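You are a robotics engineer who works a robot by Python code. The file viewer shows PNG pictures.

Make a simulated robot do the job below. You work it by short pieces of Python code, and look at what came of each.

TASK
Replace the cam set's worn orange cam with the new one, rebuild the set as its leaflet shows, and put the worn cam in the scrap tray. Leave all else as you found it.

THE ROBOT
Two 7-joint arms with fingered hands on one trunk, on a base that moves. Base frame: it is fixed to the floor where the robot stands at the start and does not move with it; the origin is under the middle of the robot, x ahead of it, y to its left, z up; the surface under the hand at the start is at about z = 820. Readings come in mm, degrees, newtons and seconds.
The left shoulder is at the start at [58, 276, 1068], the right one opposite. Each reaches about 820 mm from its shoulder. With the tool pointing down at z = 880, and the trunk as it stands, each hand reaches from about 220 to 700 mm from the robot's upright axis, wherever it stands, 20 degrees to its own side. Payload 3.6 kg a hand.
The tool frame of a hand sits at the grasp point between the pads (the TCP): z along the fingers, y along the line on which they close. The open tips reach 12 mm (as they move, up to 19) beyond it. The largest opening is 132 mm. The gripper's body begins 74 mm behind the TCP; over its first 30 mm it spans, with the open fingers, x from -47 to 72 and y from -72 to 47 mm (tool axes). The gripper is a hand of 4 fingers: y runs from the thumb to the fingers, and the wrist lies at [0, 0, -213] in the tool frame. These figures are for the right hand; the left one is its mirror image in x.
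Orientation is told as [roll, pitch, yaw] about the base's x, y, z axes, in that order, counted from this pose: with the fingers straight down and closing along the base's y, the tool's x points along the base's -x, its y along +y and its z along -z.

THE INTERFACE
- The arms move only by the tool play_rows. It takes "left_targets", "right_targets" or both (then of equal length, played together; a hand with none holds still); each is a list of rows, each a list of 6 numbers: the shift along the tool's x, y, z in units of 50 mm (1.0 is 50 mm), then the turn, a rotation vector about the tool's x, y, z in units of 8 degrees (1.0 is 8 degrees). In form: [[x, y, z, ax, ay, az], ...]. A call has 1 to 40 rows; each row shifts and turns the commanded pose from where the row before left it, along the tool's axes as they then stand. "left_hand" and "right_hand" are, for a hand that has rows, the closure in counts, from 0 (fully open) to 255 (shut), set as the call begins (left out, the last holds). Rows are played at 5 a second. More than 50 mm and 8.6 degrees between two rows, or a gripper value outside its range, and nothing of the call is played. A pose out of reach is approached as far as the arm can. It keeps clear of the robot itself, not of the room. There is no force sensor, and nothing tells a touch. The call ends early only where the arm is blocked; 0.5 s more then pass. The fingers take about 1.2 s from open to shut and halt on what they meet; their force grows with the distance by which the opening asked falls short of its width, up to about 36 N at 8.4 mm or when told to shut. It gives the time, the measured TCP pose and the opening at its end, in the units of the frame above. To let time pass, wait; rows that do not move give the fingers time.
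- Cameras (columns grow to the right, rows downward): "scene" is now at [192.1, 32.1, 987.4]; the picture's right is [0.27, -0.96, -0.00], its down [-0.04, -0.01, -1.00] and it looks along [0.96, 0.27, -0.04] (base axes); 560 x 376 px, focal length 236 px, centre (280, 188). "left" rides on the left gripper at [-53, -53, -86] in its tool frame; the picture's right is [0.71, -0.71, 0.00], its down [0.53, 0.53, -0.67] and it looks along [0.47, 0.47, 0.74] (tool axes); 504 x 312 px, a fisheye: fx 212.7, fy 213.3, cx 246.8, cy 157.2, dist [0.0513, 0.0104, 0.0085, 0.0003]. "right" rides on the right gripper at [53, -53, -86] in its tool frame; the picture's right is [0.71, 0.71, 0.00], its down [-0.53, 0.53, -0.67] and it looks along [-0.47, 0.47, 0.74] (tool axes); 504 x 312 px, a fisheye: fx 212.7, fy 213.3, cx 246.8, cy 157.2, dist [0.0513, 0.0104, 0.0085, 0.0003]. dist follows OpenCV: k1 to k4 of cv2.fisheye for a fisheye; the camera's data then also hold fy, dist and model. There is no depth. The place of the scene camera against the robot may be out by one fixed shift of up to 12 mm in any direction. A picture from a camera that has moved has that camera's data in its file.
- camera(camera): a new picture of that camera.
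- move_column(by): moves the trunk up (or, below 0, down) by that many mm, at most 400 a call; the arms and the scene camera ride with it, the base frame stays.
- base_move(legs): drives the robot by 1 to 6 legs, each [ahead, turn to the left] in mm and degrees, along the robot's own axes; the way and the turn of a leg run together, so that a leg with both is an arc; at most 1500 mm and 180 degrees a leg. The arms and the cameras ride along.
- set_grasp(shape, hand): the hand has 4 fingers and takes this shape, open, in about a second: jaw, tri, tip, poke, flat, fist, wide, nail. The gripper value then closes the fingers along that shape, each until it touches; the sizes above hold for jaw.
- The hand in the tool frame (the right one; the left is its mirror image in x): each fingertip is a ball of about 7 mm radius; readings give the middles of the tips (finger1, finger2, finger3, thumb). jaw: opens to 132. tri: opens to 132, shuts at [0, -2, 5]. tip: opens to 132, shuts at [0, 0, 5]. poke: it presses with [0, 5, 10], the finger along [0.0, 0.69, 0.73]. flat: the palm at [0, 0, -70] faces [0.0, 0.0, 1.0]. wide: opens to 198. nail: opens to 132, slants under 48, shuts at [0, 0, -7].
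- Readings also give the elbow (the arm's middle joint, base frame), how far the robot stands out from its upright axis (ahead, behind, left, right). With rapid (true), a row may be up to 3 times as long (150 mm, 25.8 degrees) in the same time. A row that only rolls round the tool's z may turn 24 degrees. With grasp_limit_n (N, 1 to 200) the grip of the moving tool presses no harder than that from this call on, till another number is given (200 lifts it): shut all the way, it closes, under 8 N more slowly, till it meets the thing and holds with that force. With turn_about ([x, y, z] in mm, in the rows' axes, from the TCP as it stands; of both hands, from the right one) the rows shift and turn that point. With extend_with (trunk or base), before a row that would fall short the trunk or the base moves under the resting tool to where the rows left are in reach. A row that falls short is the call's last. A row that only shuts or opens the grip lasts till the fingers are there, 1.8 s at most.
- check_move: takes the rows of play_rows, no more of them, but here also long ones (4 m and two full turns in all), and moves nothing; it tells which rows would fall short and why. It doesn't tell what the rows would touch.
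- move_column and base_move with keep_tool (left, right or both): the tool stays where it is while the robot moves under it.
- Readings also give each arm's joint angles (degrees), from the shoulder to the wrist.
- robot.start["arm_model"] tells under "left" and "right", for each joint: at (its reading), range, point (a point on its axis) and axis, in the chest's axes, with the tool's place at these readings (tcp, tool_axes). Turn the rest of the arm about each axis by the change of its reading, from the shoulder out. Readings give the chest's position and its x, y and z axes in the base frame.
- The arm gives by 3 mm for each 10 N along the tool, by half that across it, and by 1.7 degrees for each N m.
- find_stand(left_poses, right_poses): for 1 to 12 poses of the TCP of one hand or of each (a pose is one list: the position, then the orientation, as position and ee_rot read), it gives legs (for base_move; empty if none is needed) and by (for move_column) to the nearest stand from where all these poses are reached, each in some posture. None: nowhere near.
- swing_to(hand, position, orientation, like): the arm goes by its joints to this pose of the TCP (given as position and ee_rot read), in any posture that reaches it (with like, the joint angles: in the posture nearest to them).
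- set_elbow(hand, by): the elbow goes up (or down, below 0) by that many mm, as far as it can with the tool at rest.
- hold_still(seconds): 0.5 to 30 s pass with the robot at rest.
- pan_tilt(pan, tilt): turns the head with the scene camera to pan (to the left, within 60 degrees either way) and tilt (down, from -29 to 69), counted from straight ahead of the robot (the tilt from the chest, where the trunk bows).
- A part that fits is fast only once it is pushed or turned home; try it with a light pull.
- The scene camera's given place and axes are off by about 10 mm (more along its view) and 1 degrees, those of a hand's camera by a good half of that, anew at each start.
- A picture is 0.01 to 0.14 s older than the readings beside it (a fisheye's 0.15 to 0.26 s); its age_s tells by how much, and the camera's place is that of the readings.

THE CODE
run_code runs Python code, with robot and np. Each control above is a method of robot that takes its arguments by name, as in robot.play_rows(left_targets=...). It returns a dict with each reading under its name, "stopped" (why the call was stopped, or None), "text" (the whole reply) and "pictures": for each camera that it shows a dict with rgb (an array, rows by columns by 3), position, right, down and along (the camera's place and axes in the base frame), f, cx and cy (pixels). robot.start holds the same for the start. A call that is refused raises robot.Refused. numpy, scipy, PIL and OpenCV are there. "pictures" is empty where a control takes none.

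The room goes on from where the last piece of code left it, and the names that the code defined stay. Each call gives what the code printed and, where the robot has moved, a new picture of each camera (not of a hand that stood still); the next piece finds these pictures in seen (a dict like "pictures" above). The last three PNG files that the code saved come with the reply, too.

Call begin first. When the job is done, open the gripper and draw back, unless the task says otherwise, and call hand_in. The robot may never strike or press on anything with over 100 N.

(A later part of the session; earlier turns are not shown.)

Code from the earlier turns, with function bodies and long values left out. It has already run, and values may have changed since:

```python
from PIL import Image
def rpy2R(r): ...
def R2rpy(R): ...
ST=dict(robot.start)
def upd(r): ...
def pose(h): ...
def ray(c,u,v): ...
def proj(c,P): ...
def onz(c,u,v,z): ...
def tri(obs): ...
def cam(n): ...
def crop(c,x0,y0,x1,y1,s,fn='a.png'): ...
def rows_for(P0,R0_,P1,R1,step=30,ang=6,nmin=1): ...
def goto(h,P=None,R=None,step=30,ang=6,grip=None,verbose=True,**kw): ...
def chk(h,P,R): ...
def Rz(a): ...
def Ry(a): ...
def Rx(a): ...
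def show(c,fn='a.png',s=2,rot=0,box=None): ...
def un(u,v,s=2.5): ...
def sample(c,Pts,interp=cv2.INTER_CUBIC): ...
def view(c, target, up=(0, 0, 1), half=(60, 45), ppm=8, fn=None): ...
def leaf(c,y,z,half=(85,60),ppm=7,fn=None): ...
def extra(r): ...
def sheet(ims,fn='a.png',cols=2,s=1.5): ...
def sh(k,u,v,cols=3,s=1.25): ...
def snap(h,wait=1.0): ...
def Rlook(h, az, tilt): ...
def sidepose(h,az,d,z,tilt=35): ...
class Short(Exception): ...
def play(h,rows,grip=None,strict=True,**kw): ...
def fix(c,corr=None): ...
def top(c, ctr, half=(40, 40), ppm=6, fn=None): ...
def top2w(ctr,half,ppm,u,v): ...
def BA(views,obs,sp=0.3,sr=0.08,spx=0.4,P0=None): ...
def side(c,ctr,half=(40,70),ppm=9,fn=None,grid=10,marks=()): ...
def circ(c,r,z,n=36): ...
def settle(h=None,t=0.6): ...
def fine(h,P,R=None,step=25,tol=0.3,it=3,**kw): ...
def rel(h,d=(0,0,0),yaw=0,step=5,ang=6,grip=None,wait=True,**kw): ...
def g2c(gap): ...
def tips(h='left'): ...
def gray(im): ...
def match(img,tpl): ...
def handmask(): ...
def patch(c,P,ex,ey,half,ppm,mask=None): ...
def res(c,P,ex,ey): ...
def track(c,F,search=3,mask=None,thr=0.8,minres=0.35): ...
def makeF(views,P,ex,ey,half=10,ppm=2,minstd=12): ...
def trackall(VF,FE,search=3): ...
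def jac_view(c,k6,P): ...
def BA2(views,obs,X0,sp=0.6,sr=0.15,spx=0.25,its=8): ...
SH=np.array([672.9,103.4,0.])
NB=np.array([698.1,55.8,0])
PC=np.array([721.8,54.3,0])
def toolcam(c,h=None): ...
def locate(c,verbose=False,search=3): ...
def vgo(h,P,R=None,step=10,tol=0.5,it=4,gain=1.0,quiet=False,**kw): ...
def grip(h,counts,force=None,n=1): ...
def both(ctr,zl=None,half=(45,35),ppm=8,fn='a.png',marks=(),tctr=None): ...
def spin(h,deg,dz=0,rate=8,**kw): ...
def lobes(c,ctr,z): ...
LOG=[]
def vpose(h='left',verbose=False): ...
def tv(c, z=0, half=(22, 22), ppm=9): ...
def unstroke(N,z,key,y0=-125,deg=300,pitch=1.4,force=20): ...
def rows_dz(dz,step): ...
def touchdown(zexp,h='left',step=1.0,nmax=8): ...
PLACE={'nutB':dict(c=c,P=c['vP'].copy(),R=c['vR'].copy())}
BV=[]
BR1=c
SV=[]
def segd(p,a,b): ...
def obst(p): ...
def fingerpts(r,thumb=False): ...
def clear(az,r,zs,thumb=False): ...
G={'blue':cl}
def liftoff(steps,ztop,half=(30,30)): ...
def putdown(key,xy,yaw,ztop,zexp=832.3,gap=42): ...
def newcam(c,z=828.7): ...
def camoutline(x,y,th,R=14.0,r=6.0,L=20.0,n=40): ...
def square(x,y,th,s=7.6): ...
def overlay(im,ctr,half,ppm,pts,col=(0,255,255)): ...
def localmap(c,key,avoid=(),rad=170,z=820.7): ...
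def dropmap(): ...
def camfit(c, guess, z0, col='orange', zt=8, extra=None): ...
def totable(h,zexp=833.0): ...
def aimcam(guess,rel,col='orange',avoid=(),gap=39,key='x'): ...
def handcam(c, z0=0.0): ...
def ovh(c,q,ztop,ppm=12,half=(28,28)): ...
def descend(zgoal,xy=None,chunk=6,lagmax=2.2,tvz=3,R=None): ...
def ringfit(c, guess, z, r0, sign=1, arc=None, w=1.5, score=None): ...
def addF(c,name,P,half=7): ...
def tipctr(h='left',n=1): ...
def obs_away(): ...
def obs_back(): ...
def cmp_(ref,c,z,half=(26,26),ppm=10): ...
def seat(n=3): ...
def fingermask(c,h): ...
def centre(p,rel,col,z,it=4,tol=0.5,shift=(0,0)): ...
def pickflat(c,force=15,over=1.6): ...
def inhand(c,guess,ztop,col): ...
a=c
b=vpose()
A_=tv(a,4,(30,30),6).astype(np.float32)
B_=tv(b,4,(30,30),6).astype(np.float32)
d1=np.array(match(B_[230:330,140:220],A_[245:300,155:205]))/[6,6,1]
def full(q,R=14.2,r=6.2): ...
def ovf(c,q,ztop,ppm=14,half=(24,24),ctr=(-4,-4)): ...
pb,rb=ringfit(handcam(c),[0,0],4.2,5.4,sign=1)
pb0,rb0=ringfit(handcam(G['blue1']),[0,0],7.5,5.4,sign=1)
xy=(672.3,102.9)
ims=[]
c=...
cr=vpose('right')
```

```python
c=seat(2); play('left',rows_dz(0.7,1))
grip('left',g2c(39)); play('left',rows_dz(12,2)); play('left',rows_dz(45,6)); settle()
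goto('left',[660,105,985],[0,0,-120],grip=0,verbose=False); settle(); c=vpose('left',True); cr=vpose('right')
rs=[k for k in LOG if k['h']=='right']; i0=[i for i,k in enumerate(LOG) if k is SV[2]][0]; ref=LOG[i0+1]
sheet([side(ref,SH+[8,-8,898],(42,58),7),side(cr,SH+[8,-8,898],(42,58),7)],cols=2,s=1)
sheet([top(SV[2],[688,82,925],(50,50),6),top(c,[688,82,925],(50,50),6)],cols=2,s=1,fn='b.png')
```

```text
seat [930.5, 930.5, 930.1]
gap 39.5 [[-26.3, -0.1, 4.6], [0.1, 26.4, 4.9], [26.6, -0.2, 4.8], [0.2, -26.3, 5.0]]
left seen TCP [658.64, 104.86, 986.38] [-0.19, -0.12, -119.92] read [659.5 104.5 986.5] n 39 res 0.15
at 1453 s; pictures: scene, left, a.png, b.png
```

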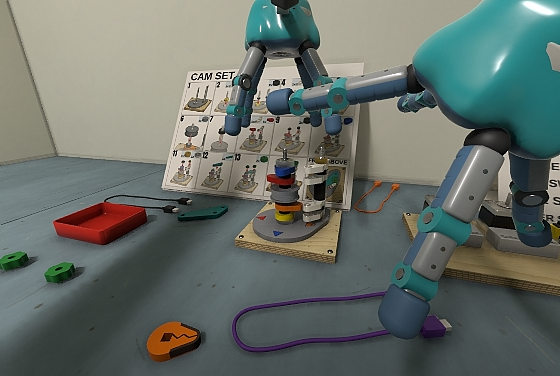

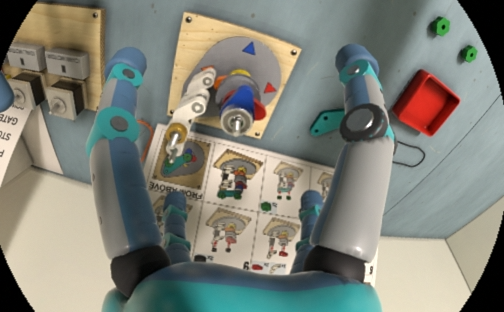

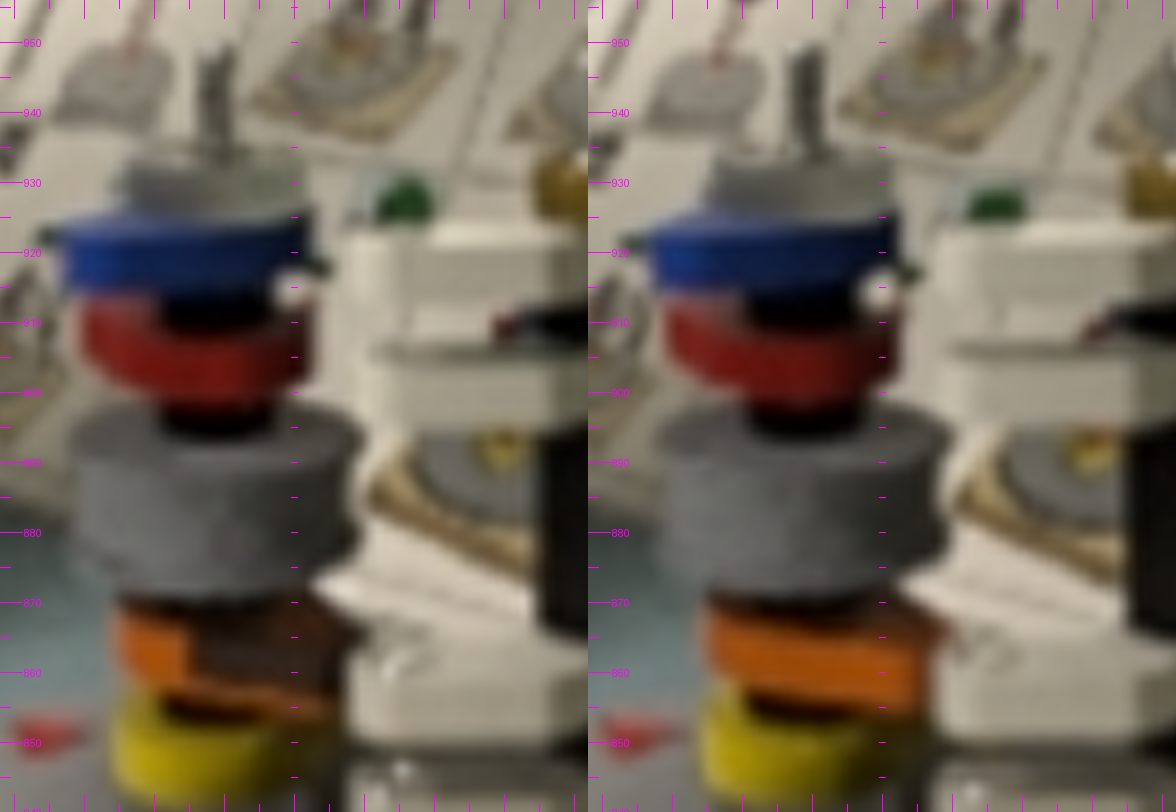

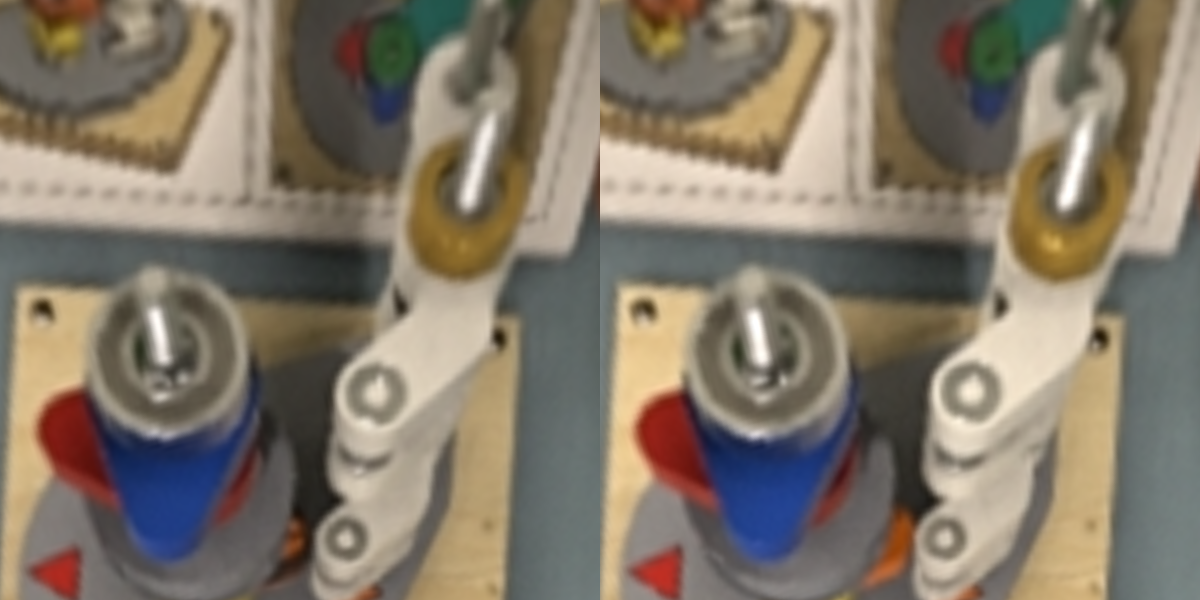

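```python
goto('left',[690,255,985],[0,0,-98.6],step=25,verbose=False,grip=g2c(90))
goto('left',[690,261,862],[0,0,-98.6],step=15,verbose=False); settle(); c=vpose('left',True)
gs=lambda im:im[...,1]
d0=np.array([690-689.5,261-80.2]); H=[]
im=top(c,[700,260,828.7],(55,50),8)
for n,P in(('A',SH),('B',NB),('C',PC)):
    try:
        q,r=ringfit(c,P[:2]+d0+[1,-2],828.7,3.3,sign=1,w=3.0,score=gs); q,r=ringfit(c,q,828.7,3.3 if n!='C' else 3.0,sign=1,w=1.2,score=gs); H.append(q); im=overlay(im,[700,260],(55,50),8,circ(q,r,0,16))
    except Exception as e: print(n,e)
Image.fromarray(im).save('a.png'); BRc=c
```

```text
left seen TCP [690.72, 261.49, 863.18] [0.27, -0.02, -98.65] read [691.7 262.7 862.5] n 15 res 0.21
ring [677.42, 282.81] r 3.28 n 60 rms 0.07
ring [677.42, 282.81] r 3.29 n 60 rms 0.08
ring [699.14, 233.87] r 3.37 n 60 rms 0.03
ring [699.14, 233.87] r 3.37 n 60 rms 0.03
ring [722.76, 230.77] r 2.86 n 60 rms 0.06
ring [722.76, 230.77] r 2.86 n 60 rms 0.06
at 1458 s; pictures: scene, left, a.png
```

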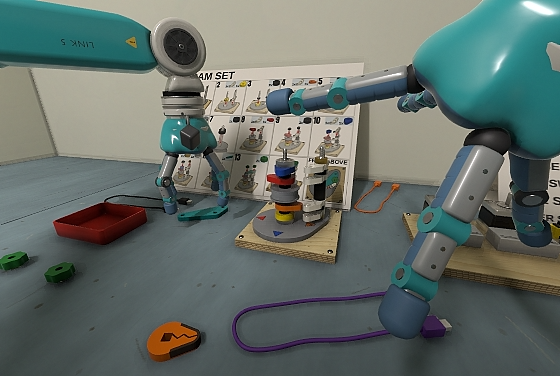

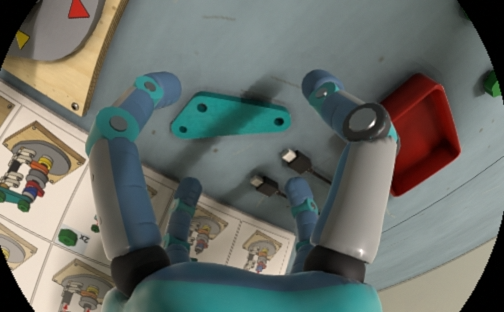

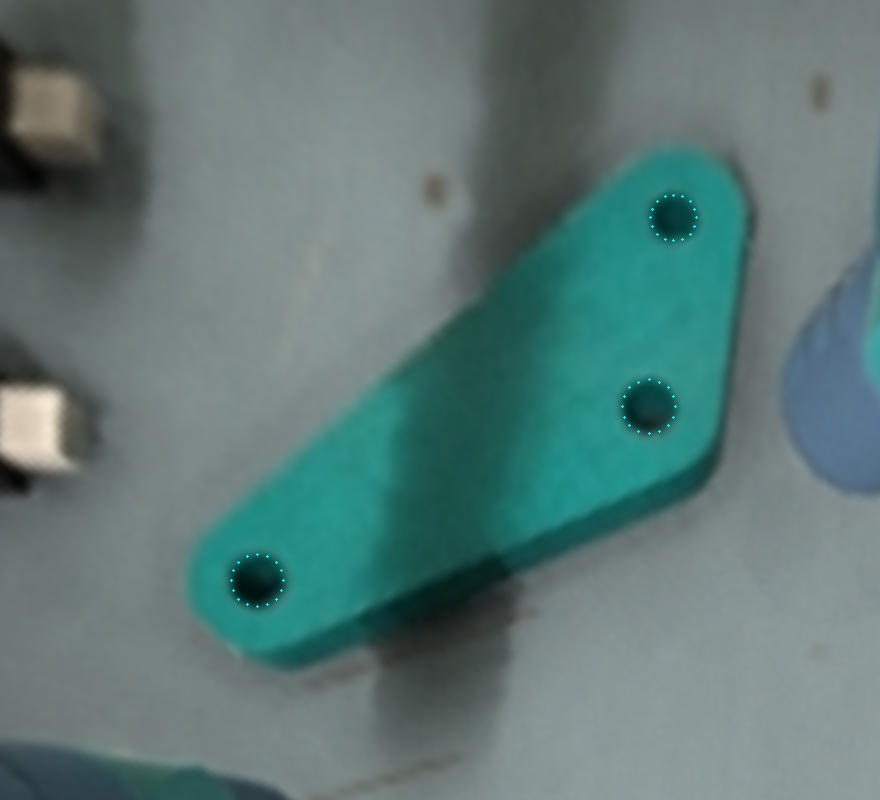

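```python
for n,q in zip('ABC',H): addF(BRc,n,np.r_[q,828.7],6)
tb=np.array([693.0,258.4])
c=vgo('left',np.r_[tb,848],[0,0,-102.55],step=5,it=2,grip=g2c(60))
c=vgo('left',np.r_[tb,838],[0,0,-102.55],step=4,it=3,tol=0.4)
a,b,c=pickflat(c)
sheet([tv(a,4,(55,28),7),tv(b,4,(55,28),7),tv(c,4,(55,28),7),tv(BR1,0.5,(55,28),7)],cols=2,s=1)
```

```text
left vgo [693.1 257.6 847.9] [  -0.2    0.3 -102.5] err [ 0.1 -0.8 -0.1] n 16 gap 59.1 it 2
left vgo [692.9 258.3 837.6] [  -0.1   -0.2 -102.5] err [-0.1 -0.1 -0.4] n 13 gap 59.1 it 3
down [692.9 258.4 832.9] [694.1 260.1 832.7]
gap 36.7 [[-25.6, 0.1, 3.2], [0.3, 28.8, 3.5], [22.2, -0.5, 4.2], [-0.3, -19.4, 4.0]]
[692.5 258.3 843.9] [[-26.6, 0.1, 4.3], [0.3, 28.8, 3.5], [22.2, -0.5, 4.2], [-0.1, -18.7, 4.3]]
at 1476 s; pictures: scene, left, a.png
```

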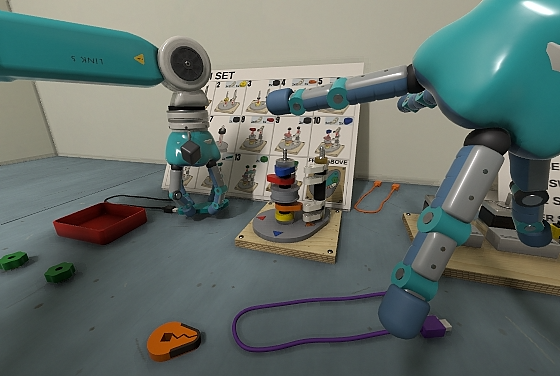

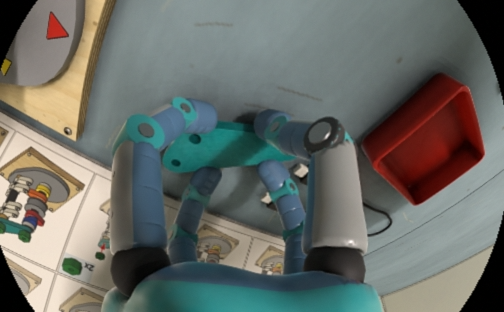

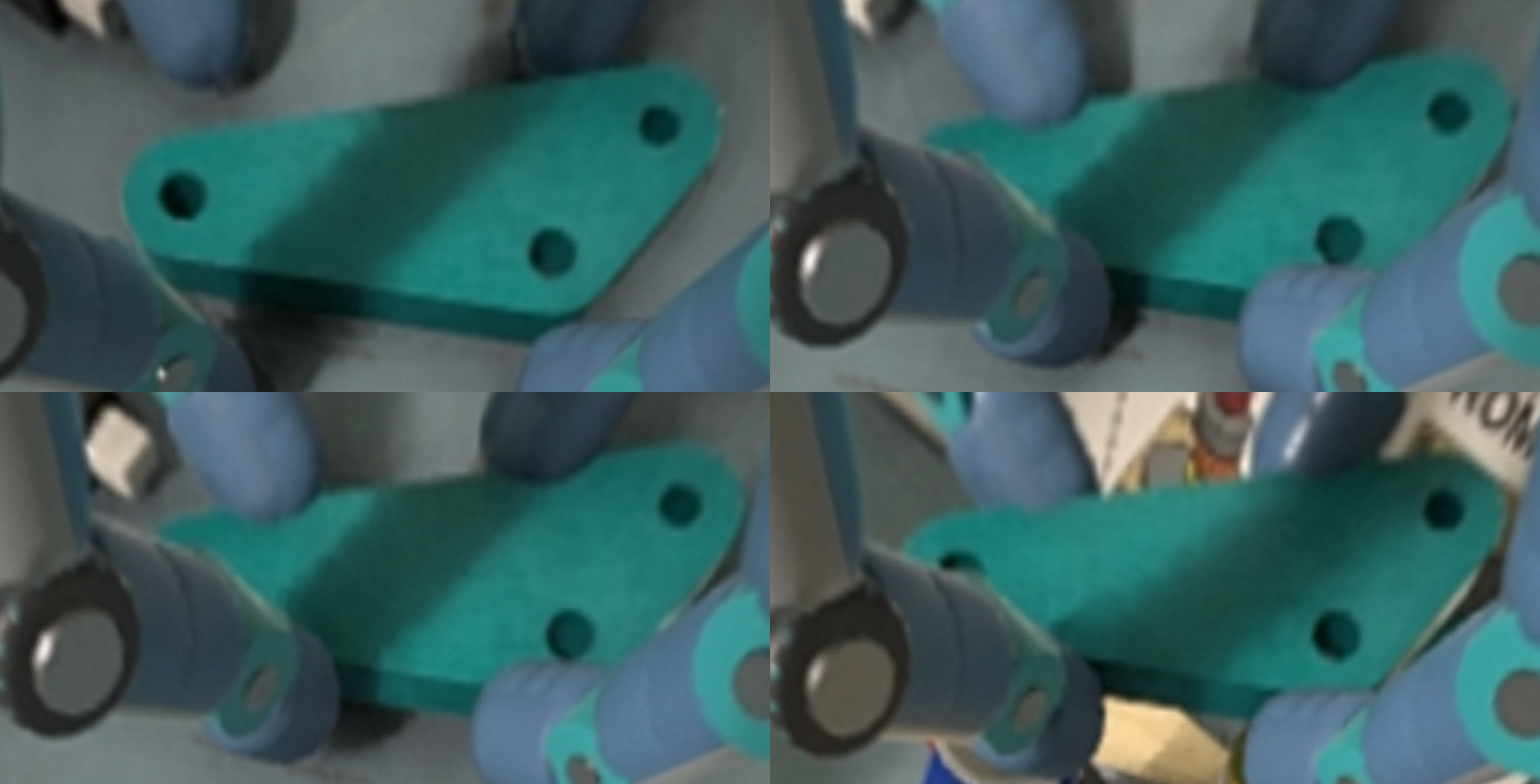

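```python
play('left',rows_dz(50,8))
goto('left',[692,250,985],[0,0,-99],step=12,verbose=False)
goto('left',[689,81,985],[0,0,-99],step=12,verbose=False)
c=vgo('left',[689,81,966],[0,0,-99],step=5,it=2); cr=vpose('right')
side(cr,[690,80,955],(55,20),14,fn='a.png')
from scipy.ndimage import map_coordinates
def edgefit(c,p0,p1,z,sign=1,w=1.5,score=None,n=12):
    im=c['rgb'].astype(np.float32); g=score(im); t=(np.array(p1)-p0); t=t/np.linalg.norm(t); N=np.array([-t[1],t[0],0]); out=[]; s=np.arange(-w,w+.01,.1)
    for P in np.linspace(p0,p1,n):
        uv=proj(c,np.r_[P,z]+s[:,None]*N); v=sign*map_coordinates(g,uv[:,::-1].T,order=3,prefilter=False); d=np.gradient(v); d=np.clip(d-0.4*d.max(),0,None)
        out.append(P+N[:2]*(d*s).sum()/d.sum())
    return np.array(out)
def bridgepose(c,z):
    hc=handcam(c); Rn=Rz(98.7)[:2,:2]; out=[]
    for P,r in((NB,3.35),(PC,2.86)):
        g=Rn@(P[:2]-[689.5,80.2]); q,_=ringfit(hc,g,z,r,w=3,score=gs); q,_=ringfit(hc,q,z,r,w=1.2,score=gs); out.append(q)
    return out
B1,C1=bridgepose(c,-4.0); B0,C0=bridgepose(BR1,-0.5)
sheet([overlay(top(handcam(k),[10,10,z],(50,45),8),[10,10],(50,45),8,np.vstack([circ(b_,3.35,0,16),circ(c_,2.86,0,16)])) for k,z,b_,c_ in((c,-4,B1,C1),(BR1,-.5,B0,C0))],s=1,fn='b.png')
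```

```text
left vgo [688.6  80.9 965.8] [  0.3  -0.2 -99. ] err [-0.4 -0.1 -0.2] n 24 gap 36.1 it 1
ring [23.7, 14.37] r 3.41 n 60 rms 0.15
ring [23.69, 14.38] r 3.40 n 60 rms 0.09
ring [21.73, 38.64] r 2.85 n 60 rms 0.06
ring [21.73, 38.64] r 2.85 n 60 rms 0.06
ring [23.18, 13.58] r 3.41 n 60 rms 0.07
ring [23.18, 13.58] r 3.41 n 60 rms 0.07
ring [21.39, 36.97] r 2.76 n 60 rms 0.07
ring [21.39, 36.97] r 2.76 n 60 rms 0.07
at 1486 s; pictures: scene, left, a.png, b.png
```

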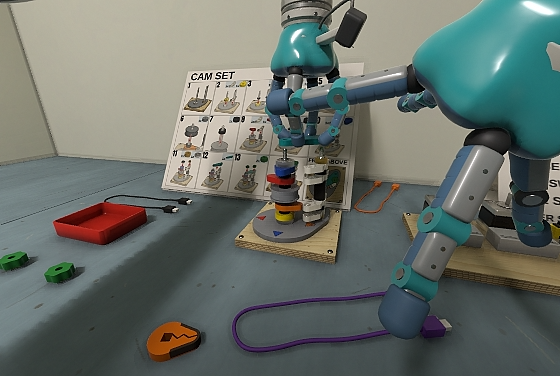

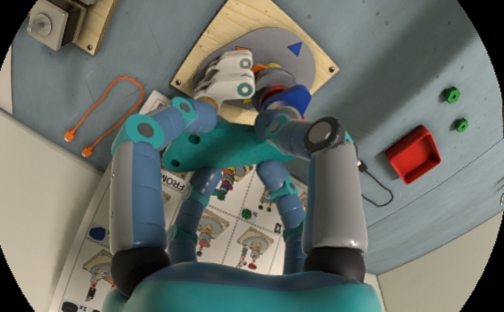

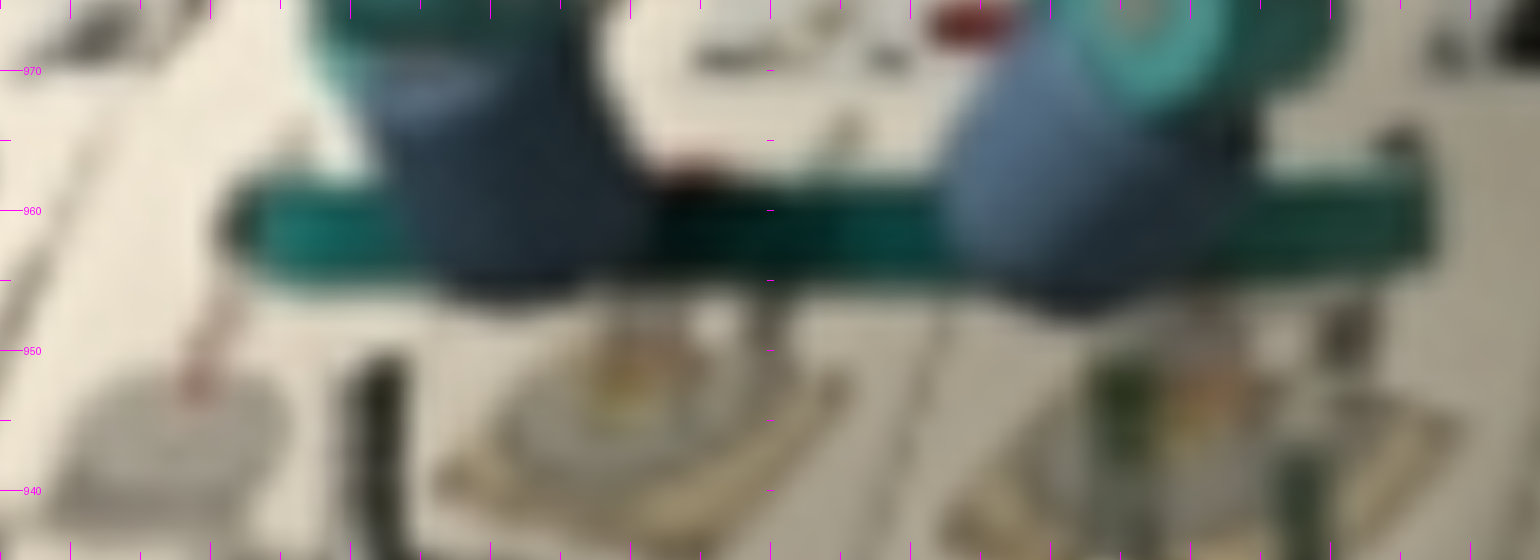

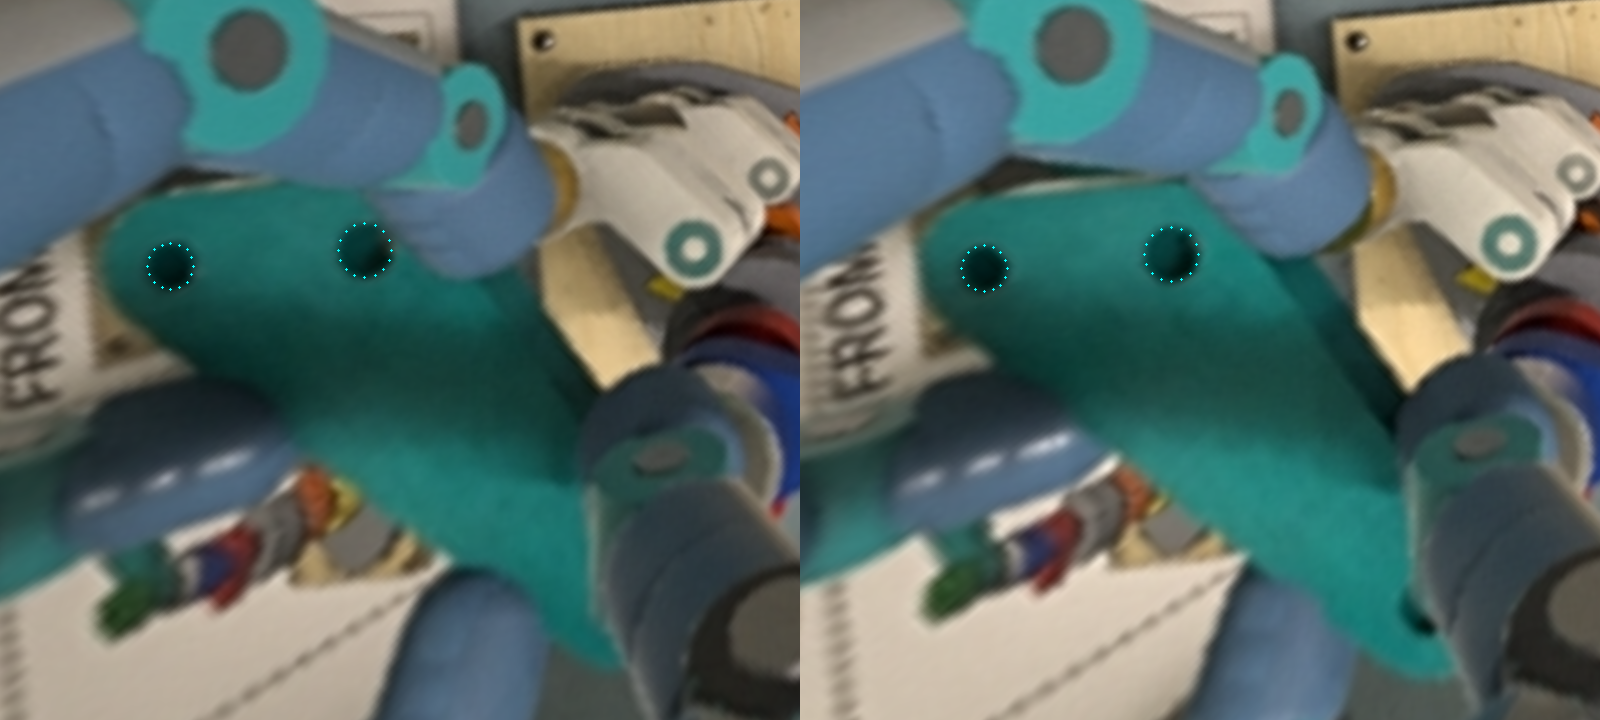

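```python
hc=handcam(c); camp=hc['position']
def atz(q,z0,z): return camp[:2]+(np.array(q)-camp[:2])*(camp[2]-z)/(camp[2]-z0)
ts=lambda im:(im[...,1]-im[...,0])/(im[...,1]+im[...,0]+1)
def px2h(u,v): return np.array([10-(v/8-45),10-(u/8-50)])
E1=edgefit(hc,px2h(135,315),px2h(180,352),-4,sign=-1,score=ts,n=5); E2=edgefit(hc,px2h(320,460),px2h(440,548),-4,sign=-1,score=ts,n=8)
if True:
    E1b=edgefit(hc,px2h(135,315),px2h(180,352),-4,sign=1,score=ts,n=5); E2b=edgefit(hc,px2h(320,460),px2h(440,548),-4,sign=1,score=ts,n=8)
im=top(hc,[10,10,-4],(50,45),12); im=overlay(im,[10,10],(50,45),12,np.vstack([E1,E2])); im=overlay(im,[10,10],(50,45),12,np.vstack([E1b,E2b]),(255,0,255)); Image.fromarray(im[300:1050,100:1100]).save('a.png')
print(E1,E2,E1b,E2b)
```

```text
code114:12: RuntimeWarning: invalid value encountered in divide
  out.append(P+N[:2]*(d*s).sum()/d.sum())
Traceback (most recent call last):
  File "code115", line 9, in <module>
    im=top(hc,[10,10,-4],(50,45),12); im=overlay(im,[10,10],(50,45),12,np.vstack([E1,E2])); im=overlay(im,[10,10],(50,45),12,np.vstack([E1b,E2b]),(255,0,255)); Image.fromarray(im[300:1050,100:1100]).save('a.png')
                                         ~~~~~~~^^^^^^^^^^^^^^^^^^^^^^^^^^^^^^^^^^^^^^^^^^
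  File "code75", line 13, in overlay
    u=(ctr[1]-p[1]+half[0])*ppm-.5; v=(ctr[0]-p[0]+half[1])*ppm-.5; cv2.circle(im,(int(round(u)),int(round(v))),1,col,-1)
                                                                                       ~~~~~^^^
ValueError: cannot convert float NaN to integer
at 1486 s; pictures: none, as the robot has not moved
```

```python
print(E1,E2,E1b,E2b,sep='\n')
E=np.vstack([E1,E2]) if not np.isnan(E2).any() else np.vstack([E1b,E2b]); E=E[~np.isnan(E).any(1)]
im=overlay(top(hc,[10,10,-4],(50,45),12),[10,10],(50,45),12,E); Image.fromarray(im[300:1050,100:1100]).save('a.png')
# edge distance from the line A-C, taken from the picture on the bench
Hh=np.array(H); tAC=(Hh[2]-Hh[0])/np.linalg.norm(Hh[2]-Hh[0]); nAC=np.array([-tAC[1],tAC[0]])
Et=edgefit(BRc,Hh[0]+8.7*nAC+3*tAC,Hh[2]+8.7*nAC-3*tAC,828.7,sign=-1,score=ts,n=12); print('edge offsets',np.round((Et-Hh[0])@nAC,2).tolist())
```

```text
[[nan nan]
 [nan nan]
 [nan nan]
 [nan nan]
 [nan nan]]
[[nan nan]
 [nan nan]
 [nan nan]
 [nan nan]
 [nan nan]
 [nan nan]
 [nan nan]
 [nan nan]]
[[15.3 43.4]
 [14.2 41.9]
 [13.1 40.5]
 [11.9 39.1]
 [11.  37.5]]
[[ -2.8  20.2]
 [ -4.3  18. ]
 [ -5.5  15.6]
 [ -7.5  13.8]
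 [ -9.1  11.7]
 [-10.5   9.4]
 [-12.1   7.3]
 [-13.4   5. ]]
edge offsets [8.41, 8.4, 8.45, 8.42, 8.42, 8.2, 8.16, 8.08, 8.76, 8.76, 8.69, 8.44]
at 1486 s; pictures: a.png
```

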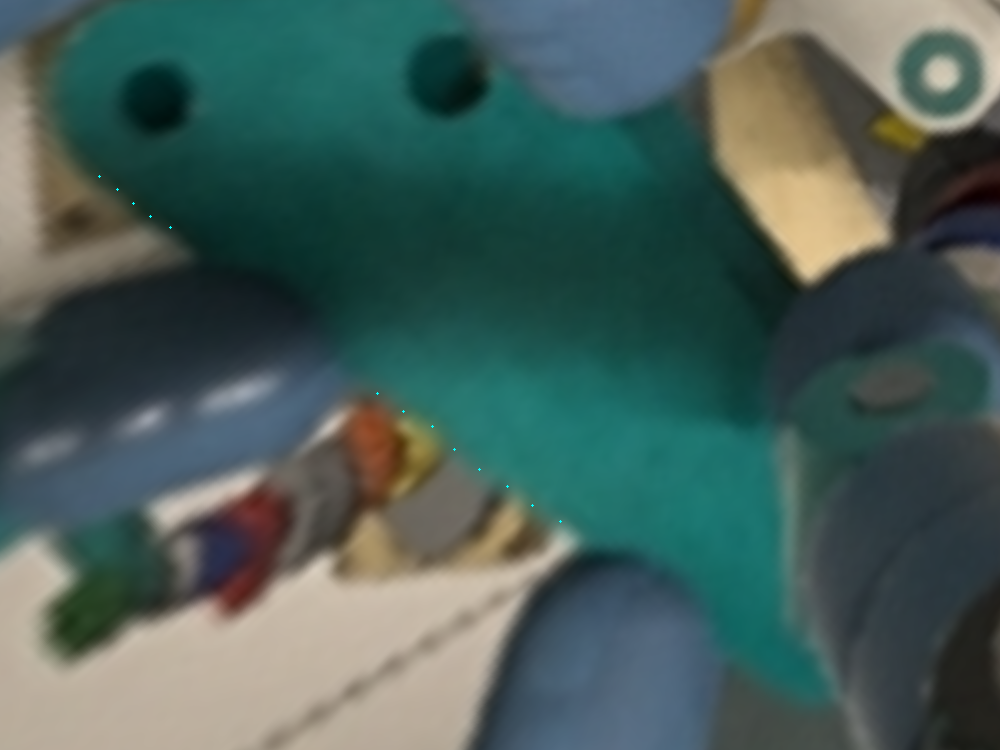

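```python
xy=(688.3,81.3)
c=vgo('left',np.r_[xy,963],[0,0,-97.9],step=3,it=5,tol=0.35)
ims=[]
for zg,ch in((956,2),(947,2.5)):
    c,lag=descend(zg,xy,chunk=ch,lagmax=1.9); cr=vpose('right'); ims+=[tv(c,3,(55,24),7),side(cr,[690,80,950],(55,24),7)]
    if lag>1.9: break
sheet(ims,cols=2,s=1); print(R2rpy(c['vR']),ST['left_fingertips'])
```

```text
left vgo [688.3  81.1 962.8] [ -0.1  -0.  -98.2] err [-0.  -0.2 -0.2] n 22 gap 36.5 it 5
RESISTS
[([689.3, 81.1, 961.4], 0.6), ([689.2, 80.8, 961.1], 2.3)]
[ -0.1  -0.  -98.2] [[-26.6, 0.1, 4.3], [0.3, 28.8, 3.5], [22.2, -0.5, 4.2], [0.0, -19.0, 4.9]]
at 1497 s; pictures: scene, left, a.png
```

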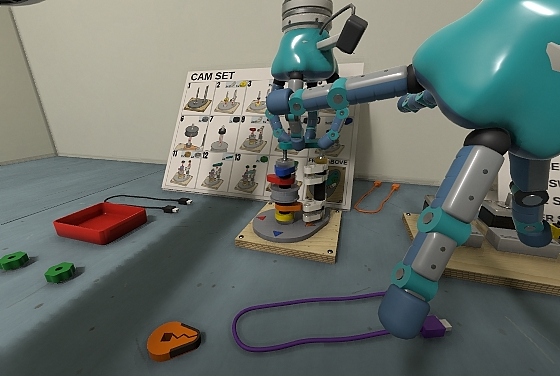

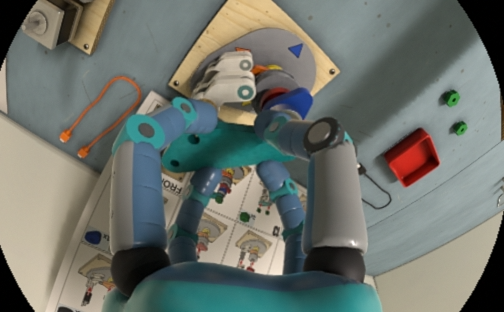

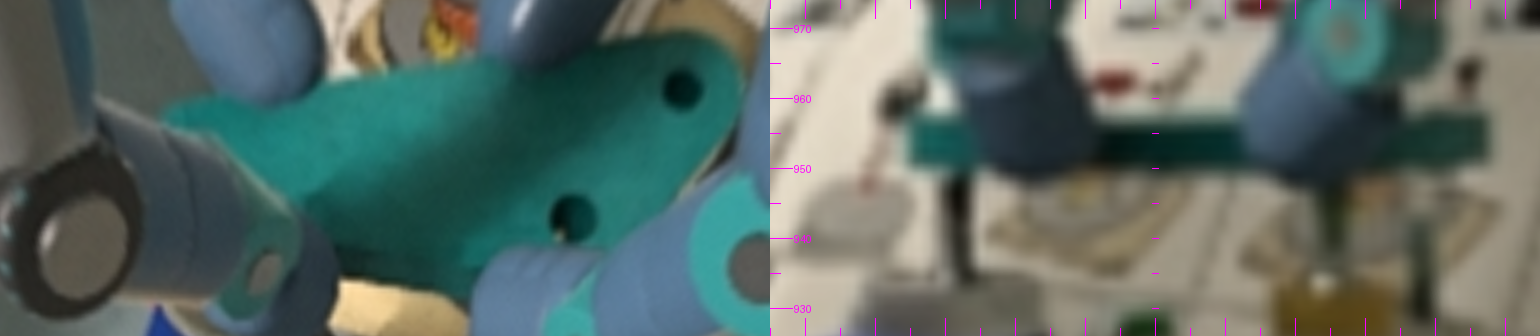

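```python
play('left',rows_dz(3.2,1.6)); settle()
xy=(688.1,81.9)
c=vgo('left',np.r_[xy,962.0],[0,0,-97.9],step=3,it=5,tol=0.35)
ims=[]
for zg,ch in((956,1.5),(947,2.5)):
    c,lag=descend(zg,xy,chunk=ch,lagmax=1.9); cr=vpose('right'); ims+=[tv(c,3,(55,24),7),side(cr,[690,80,950],(55,24),7)]
    if lag>1.9: break
sheet(ims,cols=2,s=1); print(R2rpy(c['vR']),ST['left_fingertips'])
```

```text
left vgo [688.4  82.2 962.1] [ -0.   0. -98.] err [0.3 0.3 0.1] n 23 gap 35.5 it 5
[([687.4, 81.6, 960.5], 0.0), ([688.1, 81.4, 958.6], 0.0), ([688.2, 81.5, 957.7], 0.6), ([688.3, 81.2, 955.8], 0.3)]
[([687.9, 81.8, 954.4], 1.1), ([688.1, 82.5, 951.9], 1.1), ([688.2, 82.1, 949.9], 1.6), ([688.1, 81.7, 946.6], 0.8)]
[  0.    0.  -97.7] [[-26.6, 0.1, 4.3], [-0.5, 27.7, 3.2], [20.9, -0.4, 4.2], [0.1, -19.9, 5.1]]
at 1521 s; pictures: scene, left, a.png
```

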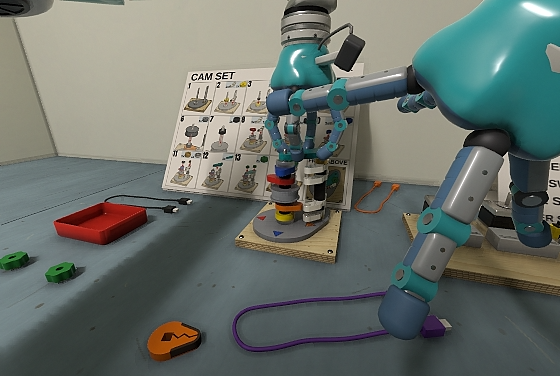

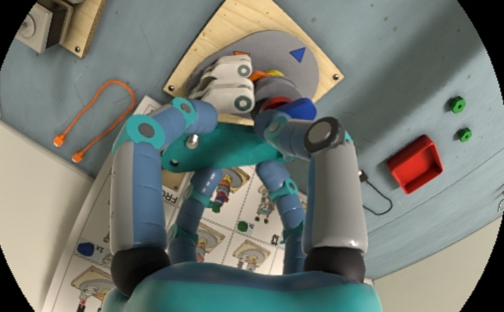

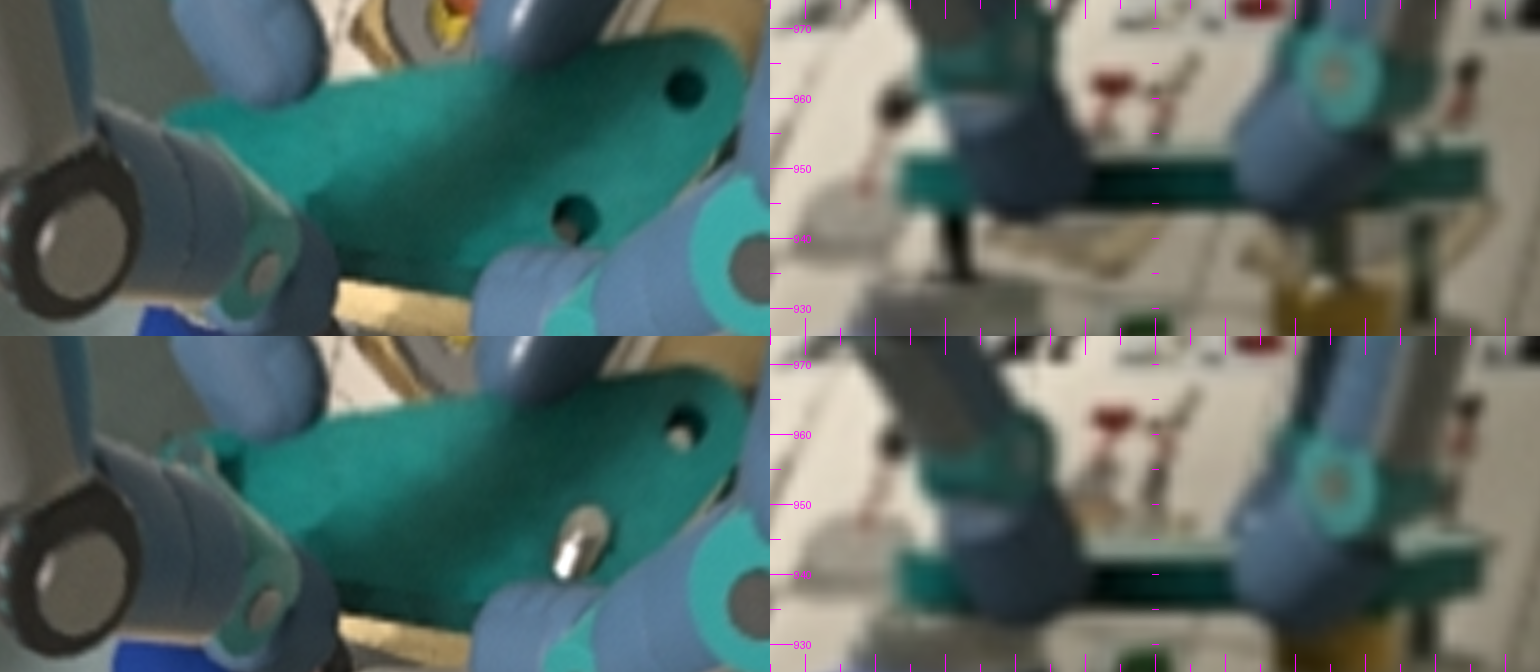

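```python
c=seat(3); play('left',rows_dz(1.5,1))
grip('left',g2c(60)); play('left',rows_dz(15,3)); play('left',rows_dz(25,6))
goto('left',[690,75,990],[0,0,-60],grip=0,verbose=False); settle(); c=vpose('left',True); cr=vpose('right')
i0=[i for i,k in enumerate(LOG) if k is BV[0]][0]; ref=[k for k in LOG[:i0] if k['h']=='right'][-1]
sheet([side(ref,[690,80,935],(55,22),7),side(cr,[690,80,935],(55,22),7),top(BV[1],[697,80,942.3],(55,40),7),top(c,[697,80,942.3],(55,40),7)],cols=2,s=1)
```

```text
seat [946.6, 946.4, 946.0, 945.4]
gap 61.1 [[-36.9, -0.5, 4.8], [0.3, 36.7, 5.5], [36.7, 0.2, 4.8], [0.0, -36.4, 5.2]]
left seen TCP [688.38, 74.51, 989.66] [-0.15, 0.09, -60.29] read [689.3  75.  989.9] n 36 res 0.14
at 1534 s; pictures: scene, left, a.png
```

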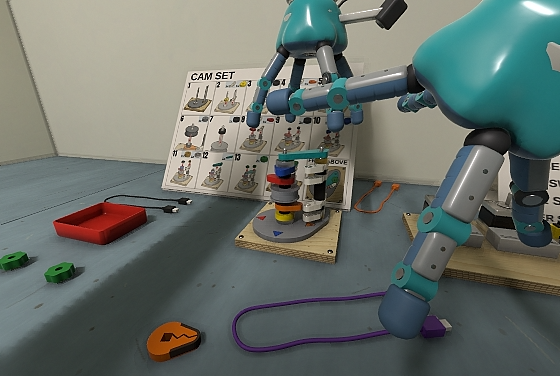

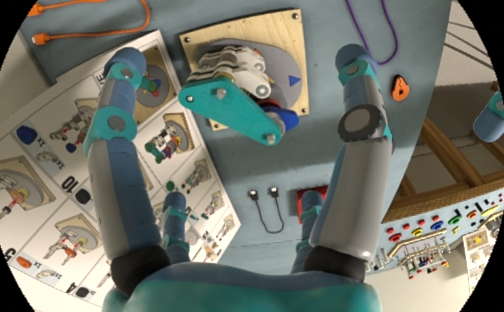

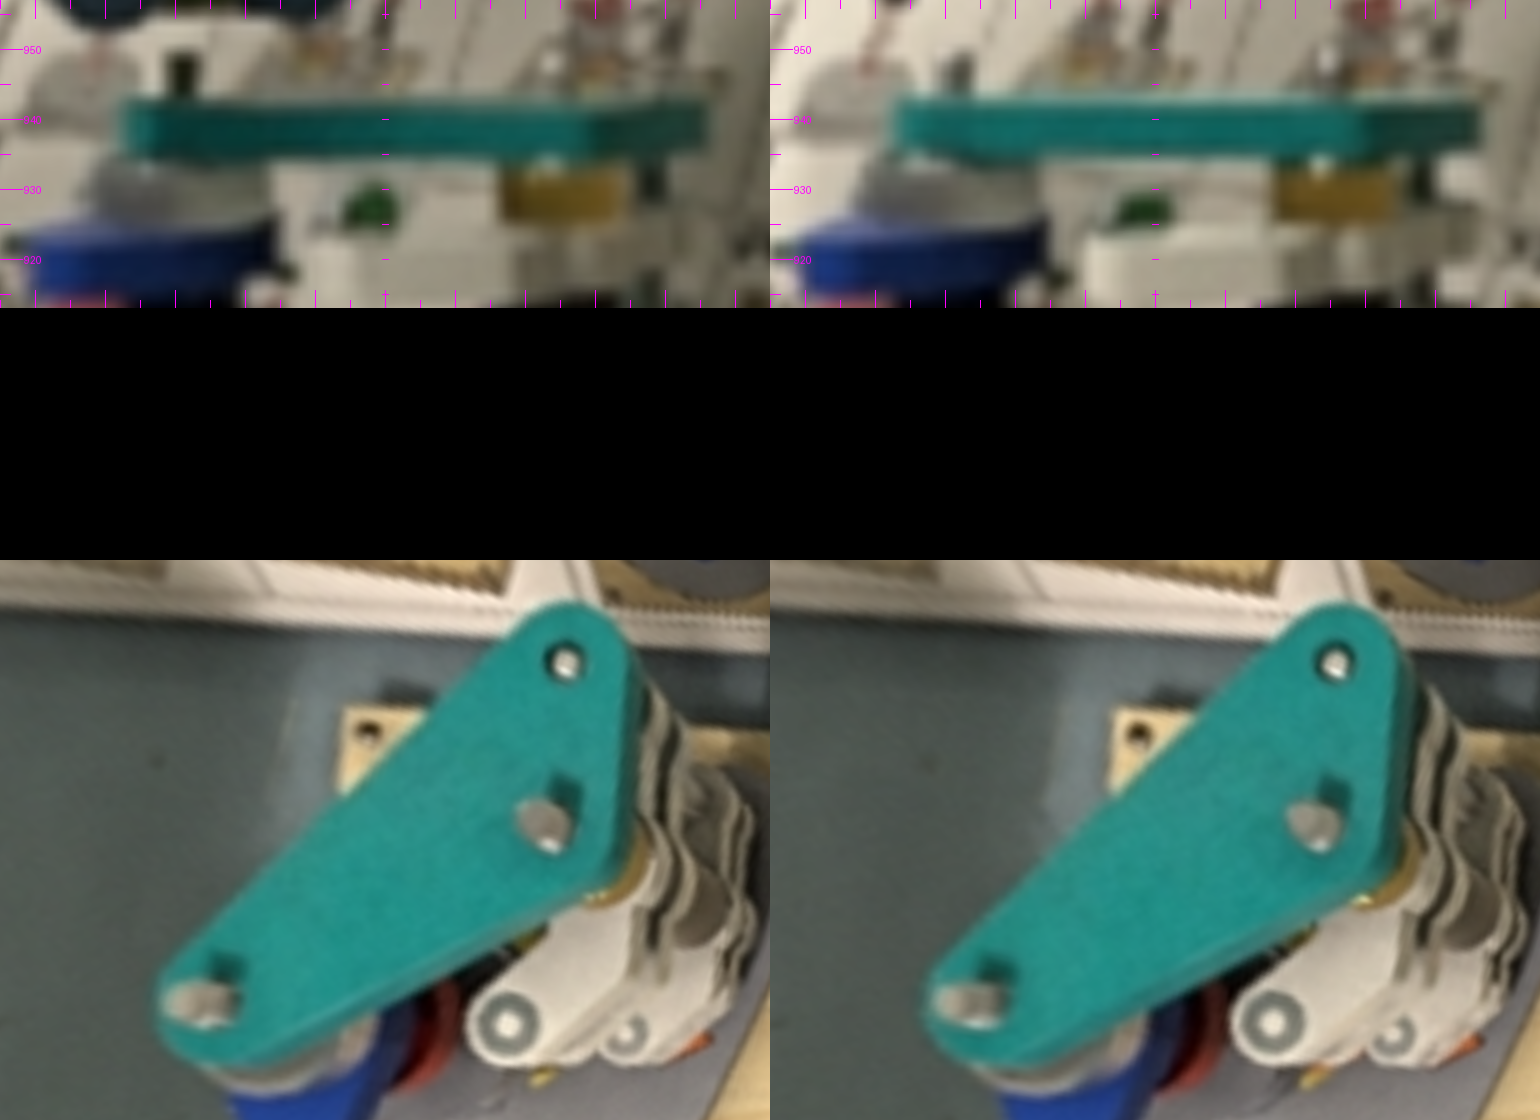

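```python
obs_away()
def picknut(key):
    P=PLACE[key]['P']
    goto('left',[560,280,990],[0,0,-90],step=25,verbose=False)
    goto('left',[P[0],P[1],900],[0,0,-100],step=20,verbose=False,grip=g2c(44))
    goto('left',[P[0],P[1],852],[0,0,-100],step=12,verbose=False); settle()
    q=P[:2].copy()
    for z in (845,838,838,838,838):
        c=vpose(); zz=(c['vP'][2]+c['tcp'][2])/2; c=dict(c); c['position']=c['position']+[0,0,zz-c['vP'][2]]
        q,r=ringfit(c,q,833.2,3.3,w=3,score=gs); q,r=ringfit(c,q,833.2,3.3,w=1.3,score=gs); e=np.r_[q-c['vP'][:2],z-zz]; print('  off',e)
        if z==838 and np.linalg.norm(e[:2])<0.5 and abs(e[2])<1.2: break
        play('left',rows_for(c['vP'],c['vR'],c['vP']+e*(0.8 if abs(e[2])<3 else 1),rpy2R([0,0,-100]),3,4)); settle()
    c=vpose(); zz=(c['vP'][2]+c['tcp'][2])/2
    play('left',rows_dz(-(zz-833.4),1)); settle(); a=vpose(); print(a['vP'],a['tcp'])
    grip('left',255,20); play('left',rows_dz(12,2)); settle(); c=vpose()
    q,r=ringfit(handcam(c),[0,0],0.3,3.3,w=3,score=gs); q,r=ringfit(handcam(c),q,0.3,3.3,w=1.3,score=gs)
    sheet([tv(a,0),tv(c,0)],s=1); return c,q
c,q=picknut('nutA')
```

```text
ring [517.11, 329.76] r 3.11 n 60 rms 0.12
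ring [517.11, 329.76] r 3.11 n 60 rms 0.12
  off [-3.8  2.9 -6.9]
ring [517.22, 328.58] r 3.10 n 60 rms 0.12
ring [517.22, 328.58] r 3.10 n 60 rms 0.12
  off [ 0.1 -0.3 -7.7]
ring [517.27, 329.0] r 3.07 n 60 rms 0.14
ring [517.27, 329.0] r 3.07 n 60 rms 0.14
  off [-0.2 -0.7  0.7]
ring [516.67, 328.53] r 3.11 n 60 rms 0.11
ring [516.67, 328.53] r 3.11 n 60 rms 0.11
  off [ 0.1 -0.5 -0.7]
[515.5 329.7 833.9] [516.3 329.7 833.4]
gap 19.7 [[-16.2, 0.1, 5.1], [0.2, 17.3, 2.9], [14.4, 0.3, 4.0], [0.4, -14.0, 4.7]]
ring [-0.13, 1.6] r 3.19 n 60 rms 0.18
ring [-0.13, 1.6] r 3.19 n 60 rms 0.18
at 1553 s; pictures: scene, right, left, a.png
```

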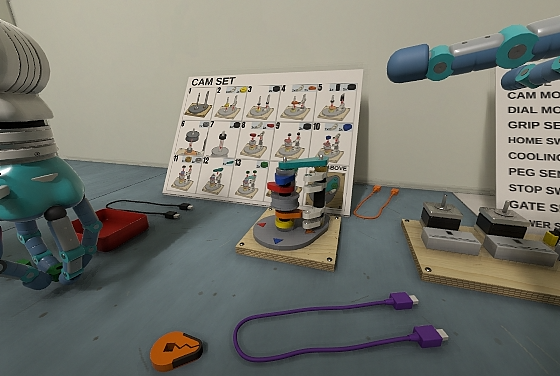

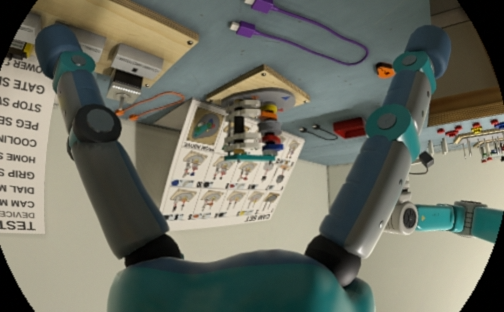

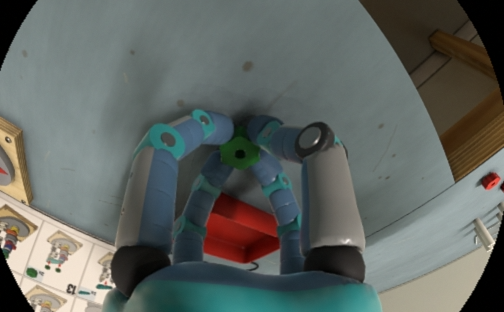

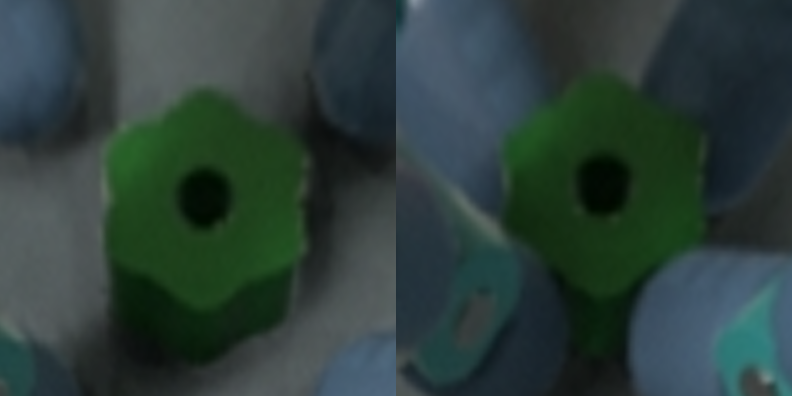

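```python
def nutover(N):
    play('left',rows_dz(60,10))
    goto('left',[580,270,990],[0,0,-90],step=20,verbose=False)
    goto('left',N+[0,0,990],[0,0,-90],step=20,verbose=False)
    spin('left',277,rate=15); obs_back()
    c=vgo('left',N+[0,0,970],[0,0,187],step=5,it=2); cr=vpose('right')
    q,r=ringfit(handcam(c),[0,0],0.3,3.3,w=3,score=gs); q,r=ringfit(handcam(c),q,0.3,3.3,w=1.3,score=gs)
    t=np.array([tipctr()[:2]*[-1,1]]); print('tips centre (hand axes)',t,ST['left_joint angles'])
    sheet([tv(c,-0.3,(22,22),14),side(cr,N+[0,0,960],(22,22),14)],s=1); return c,q
c,q=nutover(SH)
```

```text
left vgo [673.2 103.2 970. ] [  -0.2    0.2 -173. ] err [ 0.3 -0.2 -0. ] n 52 gap 19.4 it 2
ring [-0.23, 1.83] r 3.34 n 60 rms 0.05
ring [-0.23, 1.83] r 3.34 n 60 rms 0.05
tips centre (hand axes) [[0.4 1.5]] [88.6, 33.8, -62.4, 77.1, -91.6, 100.0, 157.8]
at 1571 s; pictures: scene, right, left, a.png
```

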